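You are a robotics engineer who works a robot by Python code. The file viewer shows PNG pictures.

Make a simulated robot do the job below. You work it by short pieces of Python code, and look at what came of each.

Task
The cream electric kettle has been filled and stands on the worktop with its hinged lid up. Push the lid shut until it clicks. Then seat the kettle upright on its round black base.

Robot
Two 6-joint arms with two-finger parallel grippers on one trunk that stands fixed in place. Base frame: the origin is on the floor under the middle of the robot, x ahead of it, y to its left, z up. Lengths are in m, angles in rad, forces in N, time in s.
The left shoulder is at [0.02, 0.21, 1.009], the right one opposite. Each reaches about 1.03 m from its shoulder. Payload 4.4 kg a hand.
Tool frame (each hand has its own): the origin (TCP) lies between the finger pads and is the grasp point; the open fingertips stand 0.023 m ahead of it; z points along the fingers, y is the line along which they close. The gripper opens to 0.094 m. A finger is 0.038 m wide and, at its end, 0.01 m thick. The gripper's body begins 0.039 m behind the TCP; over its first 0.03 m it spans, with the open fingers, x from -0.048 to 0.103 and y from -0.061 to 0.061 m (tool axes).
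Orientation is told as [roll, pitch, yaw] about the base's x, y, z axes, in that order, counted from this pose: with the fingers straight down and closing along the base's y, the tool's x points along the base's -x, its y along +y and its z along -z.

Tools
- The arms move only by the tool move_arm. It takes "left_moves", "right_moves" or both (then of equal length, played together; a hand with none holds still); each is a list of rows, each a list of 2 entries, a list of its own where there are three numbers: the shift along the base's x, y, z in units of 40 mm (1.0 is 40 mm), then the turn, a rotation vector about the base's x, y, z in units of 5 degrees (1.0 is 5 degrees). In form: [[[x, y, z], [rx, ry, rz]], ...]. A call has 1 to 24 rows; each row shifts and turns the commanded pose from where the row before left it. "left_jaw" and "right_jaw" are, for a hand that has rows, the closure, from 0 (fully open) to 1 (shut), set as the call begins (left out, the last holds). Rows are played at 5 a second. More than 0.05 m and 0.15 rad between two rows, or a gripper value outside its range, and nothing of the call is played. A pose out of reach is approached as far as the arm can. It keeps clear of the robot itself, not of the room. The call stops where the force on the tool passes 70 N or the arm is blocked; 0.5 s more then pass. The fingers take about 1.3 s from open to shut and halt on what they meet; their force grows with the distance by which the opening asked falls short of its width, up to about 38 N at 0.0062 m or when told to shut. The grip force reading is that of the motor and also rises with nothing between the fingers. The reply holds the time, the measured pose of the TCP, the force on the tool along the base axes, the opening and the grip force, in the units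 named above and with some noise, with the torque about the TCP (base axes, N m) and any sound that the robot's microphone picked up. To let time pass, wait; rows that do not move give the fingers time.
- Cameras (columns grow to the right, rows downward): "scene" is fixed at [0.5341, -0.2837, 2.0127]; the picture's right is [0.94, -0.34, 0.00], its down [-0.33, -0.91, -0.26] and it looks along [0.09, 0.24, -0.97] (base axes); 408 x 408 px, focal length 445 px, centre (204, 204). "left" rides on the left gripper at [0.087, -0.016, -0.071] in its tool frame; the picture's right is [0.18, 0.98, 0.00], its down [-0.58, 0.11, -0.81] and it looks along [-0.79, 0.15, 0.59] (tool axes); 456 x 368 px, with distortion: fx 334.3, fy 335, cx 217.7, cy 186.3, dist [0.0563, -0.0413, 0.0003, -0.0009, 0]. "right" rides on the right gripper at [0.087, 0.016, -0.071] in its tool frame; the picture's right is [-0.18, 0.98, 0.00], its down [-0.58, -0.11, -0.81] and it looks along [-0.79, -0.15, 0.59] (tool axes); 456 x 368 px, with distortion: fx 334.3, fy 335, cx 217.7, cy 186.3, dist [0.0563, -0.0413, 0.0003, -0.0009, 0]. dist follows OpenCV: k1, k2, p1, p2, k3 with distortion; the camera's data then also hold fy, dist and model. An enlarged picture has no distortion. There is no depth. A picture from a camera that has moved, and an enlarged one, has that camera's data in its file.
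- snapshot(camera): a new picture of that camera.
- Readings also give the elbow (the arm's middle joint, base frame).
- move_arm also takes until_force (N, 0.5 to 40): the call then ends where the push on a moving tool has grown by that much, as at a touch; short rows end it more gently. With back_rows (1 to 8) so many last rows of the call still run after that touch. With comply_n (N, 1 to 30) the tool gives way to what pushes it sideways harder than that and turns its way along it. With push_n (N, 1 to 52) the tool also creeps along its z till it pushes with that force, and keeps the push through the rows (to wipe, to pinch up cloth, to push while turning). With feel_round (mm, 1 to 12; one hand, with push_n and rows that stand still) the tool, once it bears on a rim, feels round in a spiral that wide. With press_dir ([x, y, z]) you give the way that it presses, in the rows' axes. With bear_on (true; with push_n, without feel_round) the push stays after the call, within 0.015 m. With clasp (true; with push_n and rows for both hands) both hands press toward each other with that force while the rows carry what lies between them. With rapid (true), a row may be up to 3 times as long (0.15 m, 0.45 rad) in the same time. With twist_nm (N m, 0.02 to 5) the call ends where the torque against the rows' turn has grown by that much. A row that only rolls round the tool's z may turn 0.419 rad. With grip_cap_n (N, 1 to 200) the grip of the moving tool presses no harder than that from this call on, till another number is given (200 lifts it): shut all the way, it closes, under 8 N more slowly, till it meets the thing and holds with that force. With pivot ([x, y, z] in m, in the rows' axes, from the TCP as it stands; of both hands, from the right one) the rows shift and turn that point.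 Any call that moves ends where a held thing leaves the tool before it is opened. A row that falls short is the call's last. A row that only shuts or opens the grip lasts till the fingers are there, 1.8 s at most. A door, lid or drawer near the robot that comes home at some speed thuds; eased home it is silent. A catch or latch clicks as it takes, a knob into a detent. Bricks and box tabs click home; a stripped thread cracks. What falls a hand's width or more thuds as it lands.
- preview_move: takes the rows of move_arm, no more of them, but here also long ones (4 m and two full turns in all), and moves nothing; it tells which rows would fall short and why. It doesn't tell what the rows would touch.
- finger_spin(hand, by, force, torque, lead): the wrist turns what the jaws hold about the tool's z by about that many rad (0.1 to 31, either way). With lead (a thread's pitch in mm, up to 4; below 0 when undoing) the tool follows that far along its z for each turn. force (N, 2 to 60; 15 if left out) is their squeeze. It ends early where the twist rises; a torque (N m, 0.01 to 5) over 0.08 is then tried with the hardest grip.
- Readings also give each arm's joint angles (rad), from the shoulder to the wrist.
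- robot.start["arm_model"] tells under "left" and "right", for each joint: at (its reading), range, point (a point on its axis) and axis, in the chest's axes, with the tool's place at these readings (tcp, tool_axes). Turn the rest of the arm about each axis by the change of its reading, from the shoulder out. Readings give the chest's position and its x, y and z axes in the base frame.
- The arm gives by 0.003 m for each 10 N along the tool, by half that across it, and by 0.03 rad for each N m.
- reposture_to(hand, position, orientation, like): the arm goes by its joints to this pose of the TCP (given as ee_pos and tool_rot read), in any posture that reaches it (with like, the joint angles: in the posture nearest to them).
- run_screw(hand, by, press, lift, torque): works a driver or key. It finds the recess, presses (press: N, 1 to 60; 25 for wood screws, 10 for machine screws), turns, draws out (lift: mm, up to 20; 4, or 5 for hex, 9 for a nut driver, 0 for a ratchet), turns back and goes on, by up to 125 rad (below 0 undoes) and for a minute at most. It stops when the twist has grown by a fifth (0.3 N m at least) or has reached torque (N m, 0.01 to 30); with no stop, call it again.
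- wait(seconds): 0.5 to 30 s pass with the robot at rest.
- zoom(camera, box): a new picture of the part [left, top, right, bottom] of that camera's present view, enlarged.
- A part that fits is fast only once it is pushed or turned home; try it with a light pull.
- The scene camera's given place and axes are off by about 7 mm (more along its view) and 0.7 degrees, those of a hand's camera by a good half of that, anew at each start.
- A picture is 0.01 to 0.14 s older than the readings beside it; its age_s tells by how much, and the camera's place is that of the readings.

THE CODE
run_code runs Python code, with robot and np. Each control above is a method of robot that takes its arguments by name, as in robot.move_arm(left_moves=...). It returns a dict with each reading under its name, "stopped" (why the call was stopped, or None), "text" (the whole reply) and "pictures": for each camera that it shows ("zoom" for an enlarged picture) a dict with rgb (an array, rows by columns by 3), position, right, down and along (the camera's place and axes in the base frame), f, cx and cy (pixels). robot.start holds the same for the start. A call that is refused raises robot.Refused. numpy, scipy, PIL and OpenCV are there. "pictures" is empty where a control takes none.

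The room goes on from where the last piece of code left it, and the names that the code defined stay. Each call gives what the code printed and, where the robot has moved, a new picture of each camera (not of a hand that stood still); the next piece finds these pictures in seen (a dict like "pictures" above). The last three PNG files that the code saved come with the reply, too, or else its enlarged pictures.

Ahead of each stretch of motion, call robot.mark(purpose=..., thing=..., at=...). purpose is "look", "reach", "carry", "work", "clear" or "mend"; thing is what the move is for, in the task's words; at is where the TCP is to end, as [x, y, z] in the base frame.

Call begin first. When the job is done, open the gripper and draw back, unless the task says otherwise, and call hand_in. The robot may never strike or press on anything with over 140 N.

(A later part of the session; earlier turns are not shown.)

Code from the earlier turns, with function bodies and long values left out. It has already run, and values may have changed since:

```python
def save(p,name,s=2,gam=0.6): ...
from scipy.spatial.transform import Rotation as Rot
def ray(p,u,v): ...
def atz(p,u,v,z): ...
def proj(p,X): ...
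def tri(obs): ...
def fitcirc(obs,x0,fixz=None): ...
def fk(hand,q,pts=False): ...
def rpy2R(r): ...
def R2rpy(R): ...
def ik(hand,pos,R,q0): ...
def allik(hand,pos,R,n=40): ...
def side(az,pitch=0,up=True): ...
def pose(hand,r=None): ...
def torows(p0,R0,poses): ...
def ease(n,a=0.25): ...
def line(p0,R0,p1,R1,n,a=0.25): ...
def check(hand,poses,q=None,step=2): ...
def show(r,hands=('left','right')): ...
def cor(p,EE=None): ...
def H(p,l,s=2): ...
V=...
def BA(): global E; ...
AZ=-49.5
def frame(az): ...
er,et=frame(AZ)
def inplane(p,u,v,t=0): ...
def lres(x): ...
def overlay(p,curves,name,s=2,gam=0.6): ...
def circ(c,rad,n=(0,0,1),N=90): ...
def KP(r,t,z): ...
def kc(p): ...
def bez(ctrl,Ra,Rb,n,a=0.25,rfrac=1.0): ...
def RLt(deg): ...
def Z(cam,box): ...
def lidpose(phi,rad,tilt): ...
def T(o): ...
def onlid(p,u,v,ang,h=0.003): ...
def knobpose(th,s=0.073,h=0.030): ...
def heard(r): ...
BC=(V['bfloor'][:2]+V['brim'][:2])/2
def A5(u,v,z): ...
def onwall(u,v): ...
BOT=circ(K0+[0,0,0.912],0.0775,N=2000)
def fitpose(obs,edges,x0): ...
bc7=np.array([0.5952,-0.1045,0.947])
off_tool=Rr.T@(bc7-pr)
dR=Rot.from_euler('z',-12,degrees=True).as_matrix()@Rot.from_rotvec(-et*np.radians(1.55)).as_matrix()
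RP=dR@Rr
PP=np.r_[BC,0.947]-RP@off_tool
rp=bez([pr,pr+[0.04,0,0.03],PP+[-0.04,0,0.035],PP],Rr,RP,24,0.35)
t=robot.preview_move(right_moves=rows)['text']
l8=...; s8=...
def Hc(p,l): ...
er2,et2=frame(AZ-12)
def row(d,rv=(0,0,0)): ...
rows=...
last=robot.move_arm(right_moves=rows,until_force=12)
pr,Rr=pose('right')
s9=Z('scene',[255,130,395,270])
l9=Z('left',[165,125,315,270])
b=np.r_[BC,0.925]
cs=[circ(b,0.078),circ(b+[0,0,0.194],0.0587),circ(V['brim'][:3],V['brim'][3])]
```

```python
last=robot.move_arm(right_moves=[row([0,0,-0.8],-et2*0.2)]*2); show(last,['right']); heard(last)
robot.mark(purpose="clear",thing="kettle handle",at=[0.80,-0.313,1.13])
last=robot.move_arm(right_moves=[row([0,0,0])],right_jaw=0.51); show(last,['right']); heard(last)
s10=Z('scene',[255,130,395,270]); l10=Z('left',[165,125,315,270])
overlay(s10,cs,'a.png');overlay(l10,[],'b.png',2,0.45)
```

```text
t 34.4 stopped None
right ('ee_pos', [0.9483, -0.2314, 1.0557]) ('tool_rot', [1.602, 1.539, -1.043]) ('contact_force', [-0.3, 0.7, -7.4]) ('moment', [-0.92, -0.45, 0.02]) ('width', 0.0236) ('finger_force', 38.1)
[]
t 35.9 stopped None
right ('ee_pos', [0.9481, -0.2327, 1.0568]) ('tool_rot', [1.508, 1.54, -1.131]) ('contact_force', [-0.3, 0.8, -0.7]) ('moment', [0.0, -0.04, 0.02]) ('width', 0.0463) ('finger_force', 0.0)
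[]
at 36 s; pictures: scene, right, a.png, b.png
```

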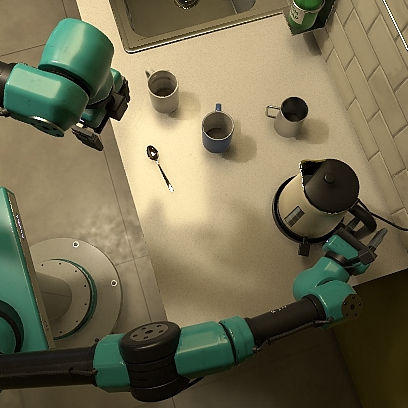

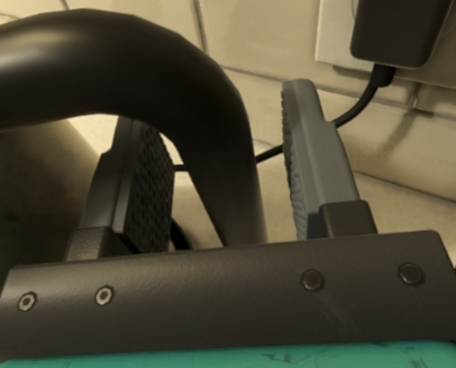

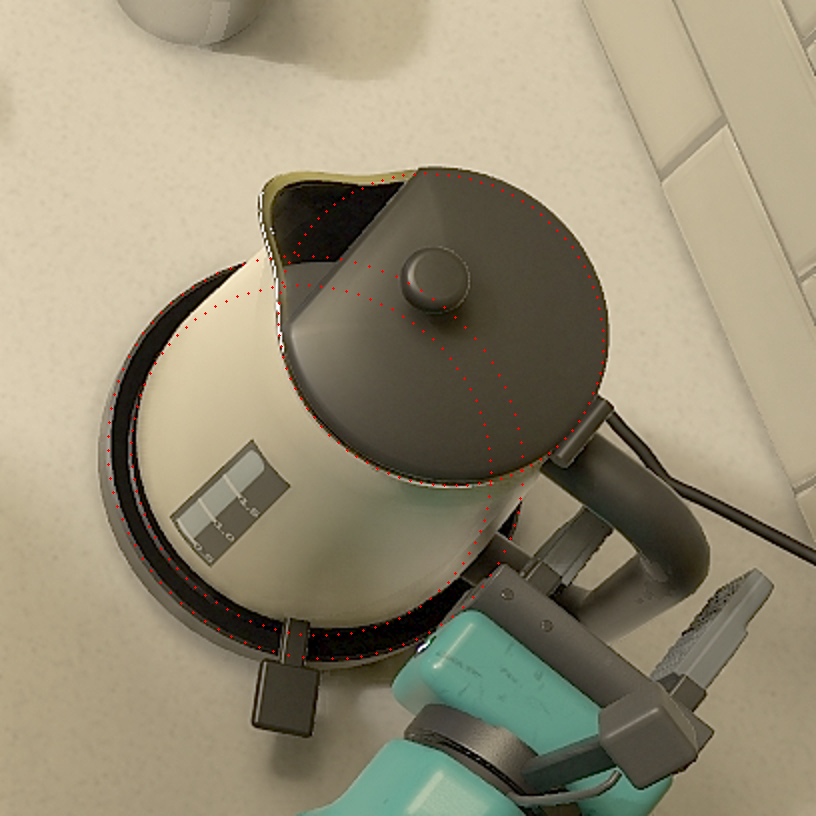

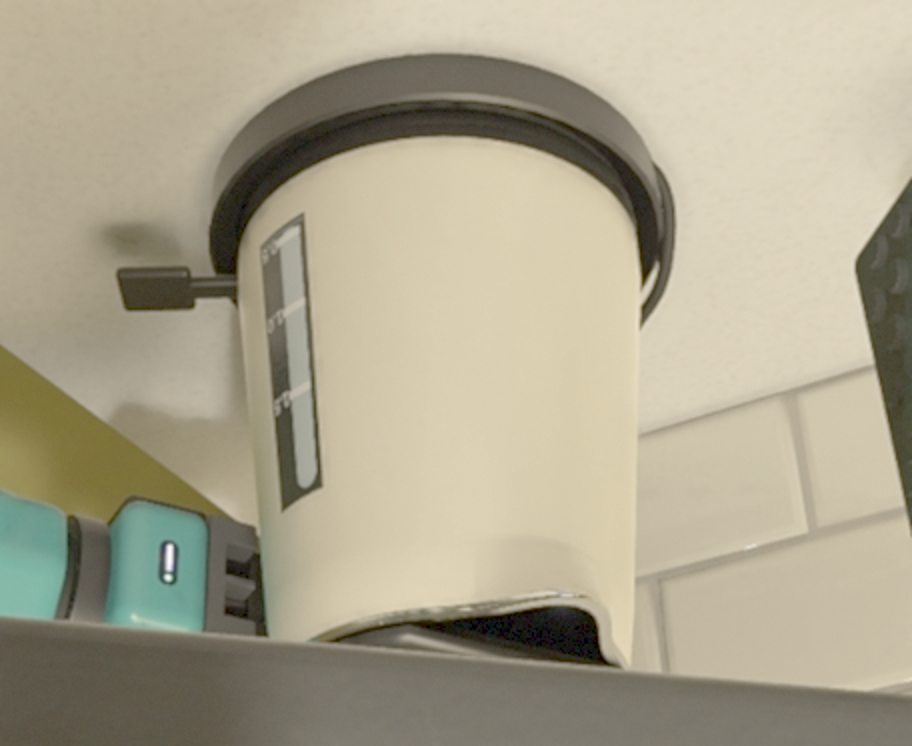

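```python
x=fitpose([('knob',s10,436,279),('h1',s10,605,403),('h2',s10,557,461),('spl',l10,585,597)],
 [(BOT,s10,u,v) for u,v in [(133,440),(150,525),(200,588),(255,620),(340,630)]]+[(circ(V['krim'][:3],0.0595,N=2000),s10,u,v) for u,v in [(470,486),(380,468),(310,410)]]+[(circ(V['krim'][:3],0.0595,N=2000),l10,u,v) for u,v in [(340,629),(400,614)]],[.292,-.017,.015,0,0,-.2])
print(BC, np.degrees(np.arccos(Rot.from_rotvec(x[3:]).as_matrix()[2,2])))
a=Z('scene',[265,180,345,260]);save(a,'a.png',2,0.4)
```

```text
res [-0.5 -0.5 -0.1  0.3  1.6 -0.2  1.1 -0.3  0.6  0.1  0.2  0.3  0.4  0.3
  1.1  0.8  0.   0.4]
bottom centre [ 0.889  -0.1234  0.9248] rot deg (er,et,z) [ -0.093    0.4286 -11.4819]
[ 0.8892 -0.1245] 0.43783561329011694
at 36 s; pictures: a.png
```

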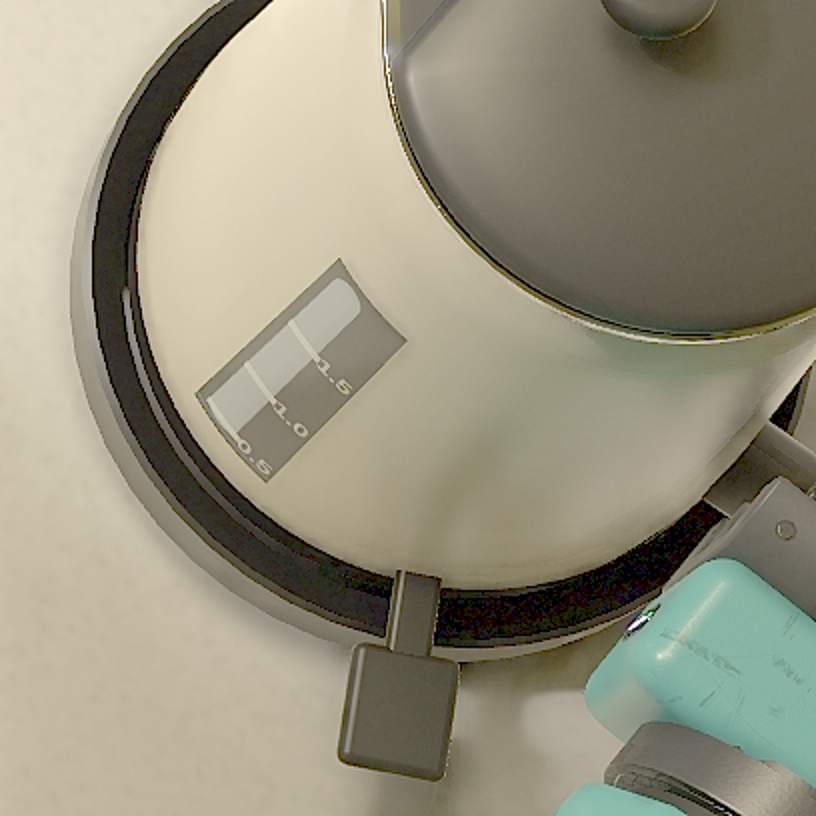

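```python
pr,Rr=pose('right'); p1=pr-et2*0.07; p2=pr-et2*0.20+[0,0,0.10]
robot.mark(purpose="clear",thing="kettle handle",at=list(map(float,p2)))
last=robot.move_arm(right_moves=[row(-et2*d) for d in (6,12,16,18,18)]); show(last,['right']); heard(last)
if last['stopped'] is None:
    rp=bez([p1,p1-et2*0.07,p2],Rr,Rr,8,0.2)
    last=robot.move_arm(right_moves=torows(p1,Rr,rp),right_jaw=0.0); show(last); heard(last)
s11=Z('scene',[255,130,395,270]); r11=Z('right',[0,0,330,250]); l11=Z('left',[165,125,315,270])
save(s11,'a.png');save(r11,'b.png');save(l11,'c.png')
```

```text
t 37.3 stopped None
right ('ee_pos', [0.8847, -0.2657, 1.0544]) ('tool_rot', [1.632, 1.522, -1.009]) ('contact_force', [-0.5, -0.3, 0.7]) ('moment', [0.0, 0.03, -0.04]) ('width', 0.0463) ('finger_force', 0.1)
[]
t 39.2 stopped None
left ('ee_pos', [0.4996, 0.0995, 1.2901]) ('tool_rot', [0.001, -0.004, -0.784]) ('contact_force', [0.6, 0.1, -0.3]) ('moment', [0.0, 0.01, -0.02]) ('width', 0.0936) ('finger_force', 0.0)
right ('ee_pos', [0.7718, -0.3278, 1.1562]) ('tool_rot', [1.63, 1.524, -1.015]) ('contact_force', [0.6, -0.1, -0.8]) ('moment', [0.0, -0.01, 0.0]) ('width', 0.0942) ('finger_force', 0.0)
[]
at 39 s; pictures: scene, right, a.png, b.png, c.png
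```

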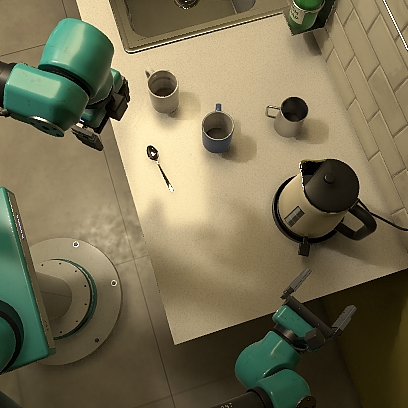

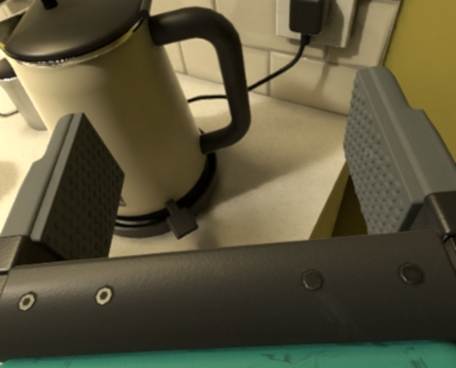

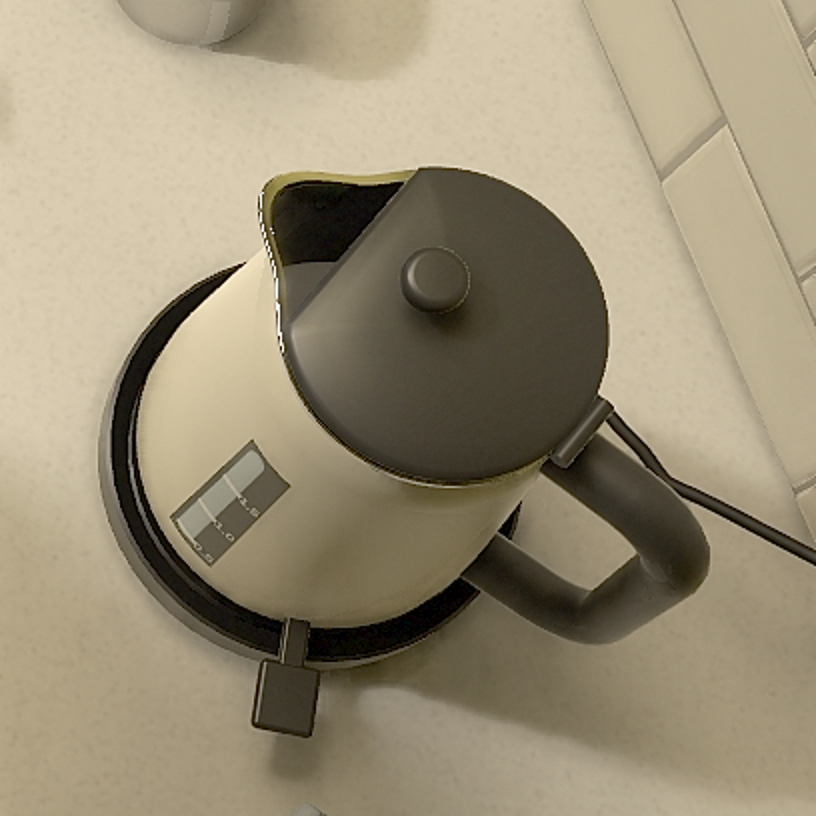

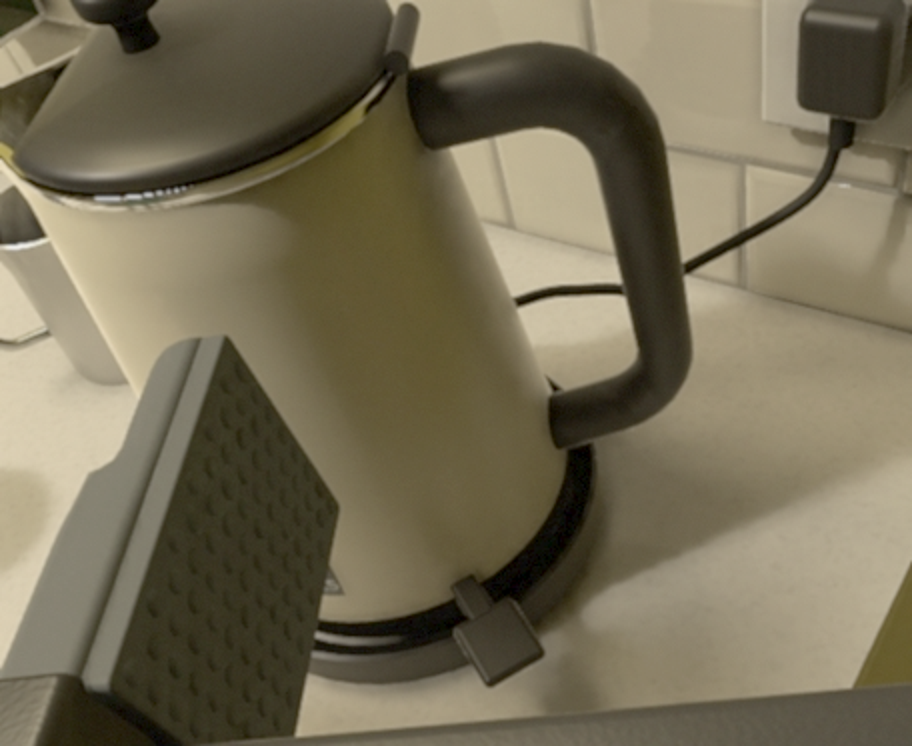

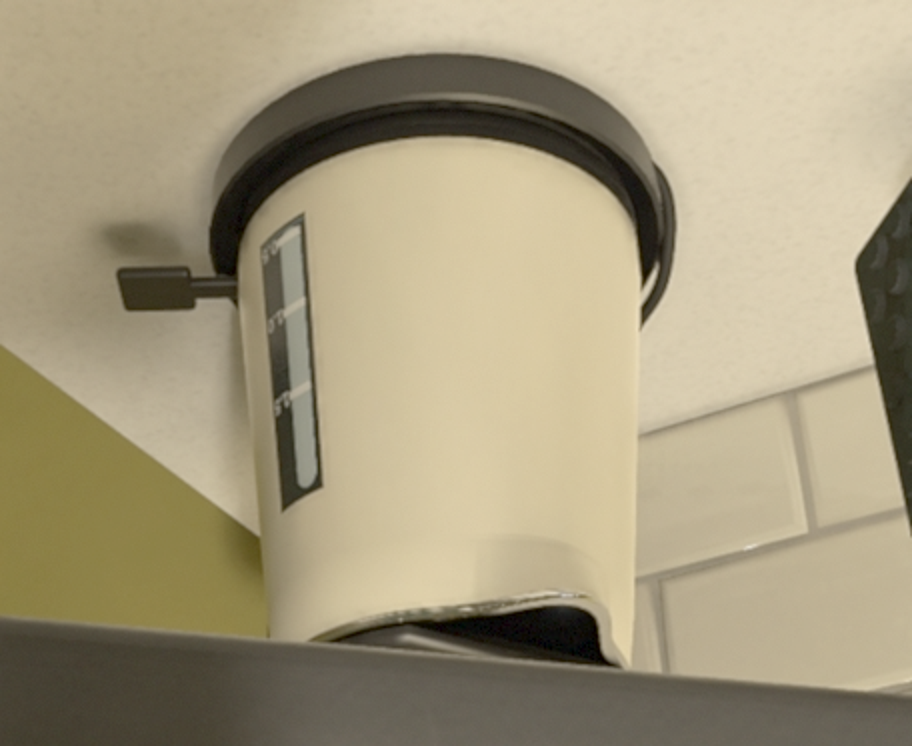

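Request:
hand_in()

```text
Handed in.
```

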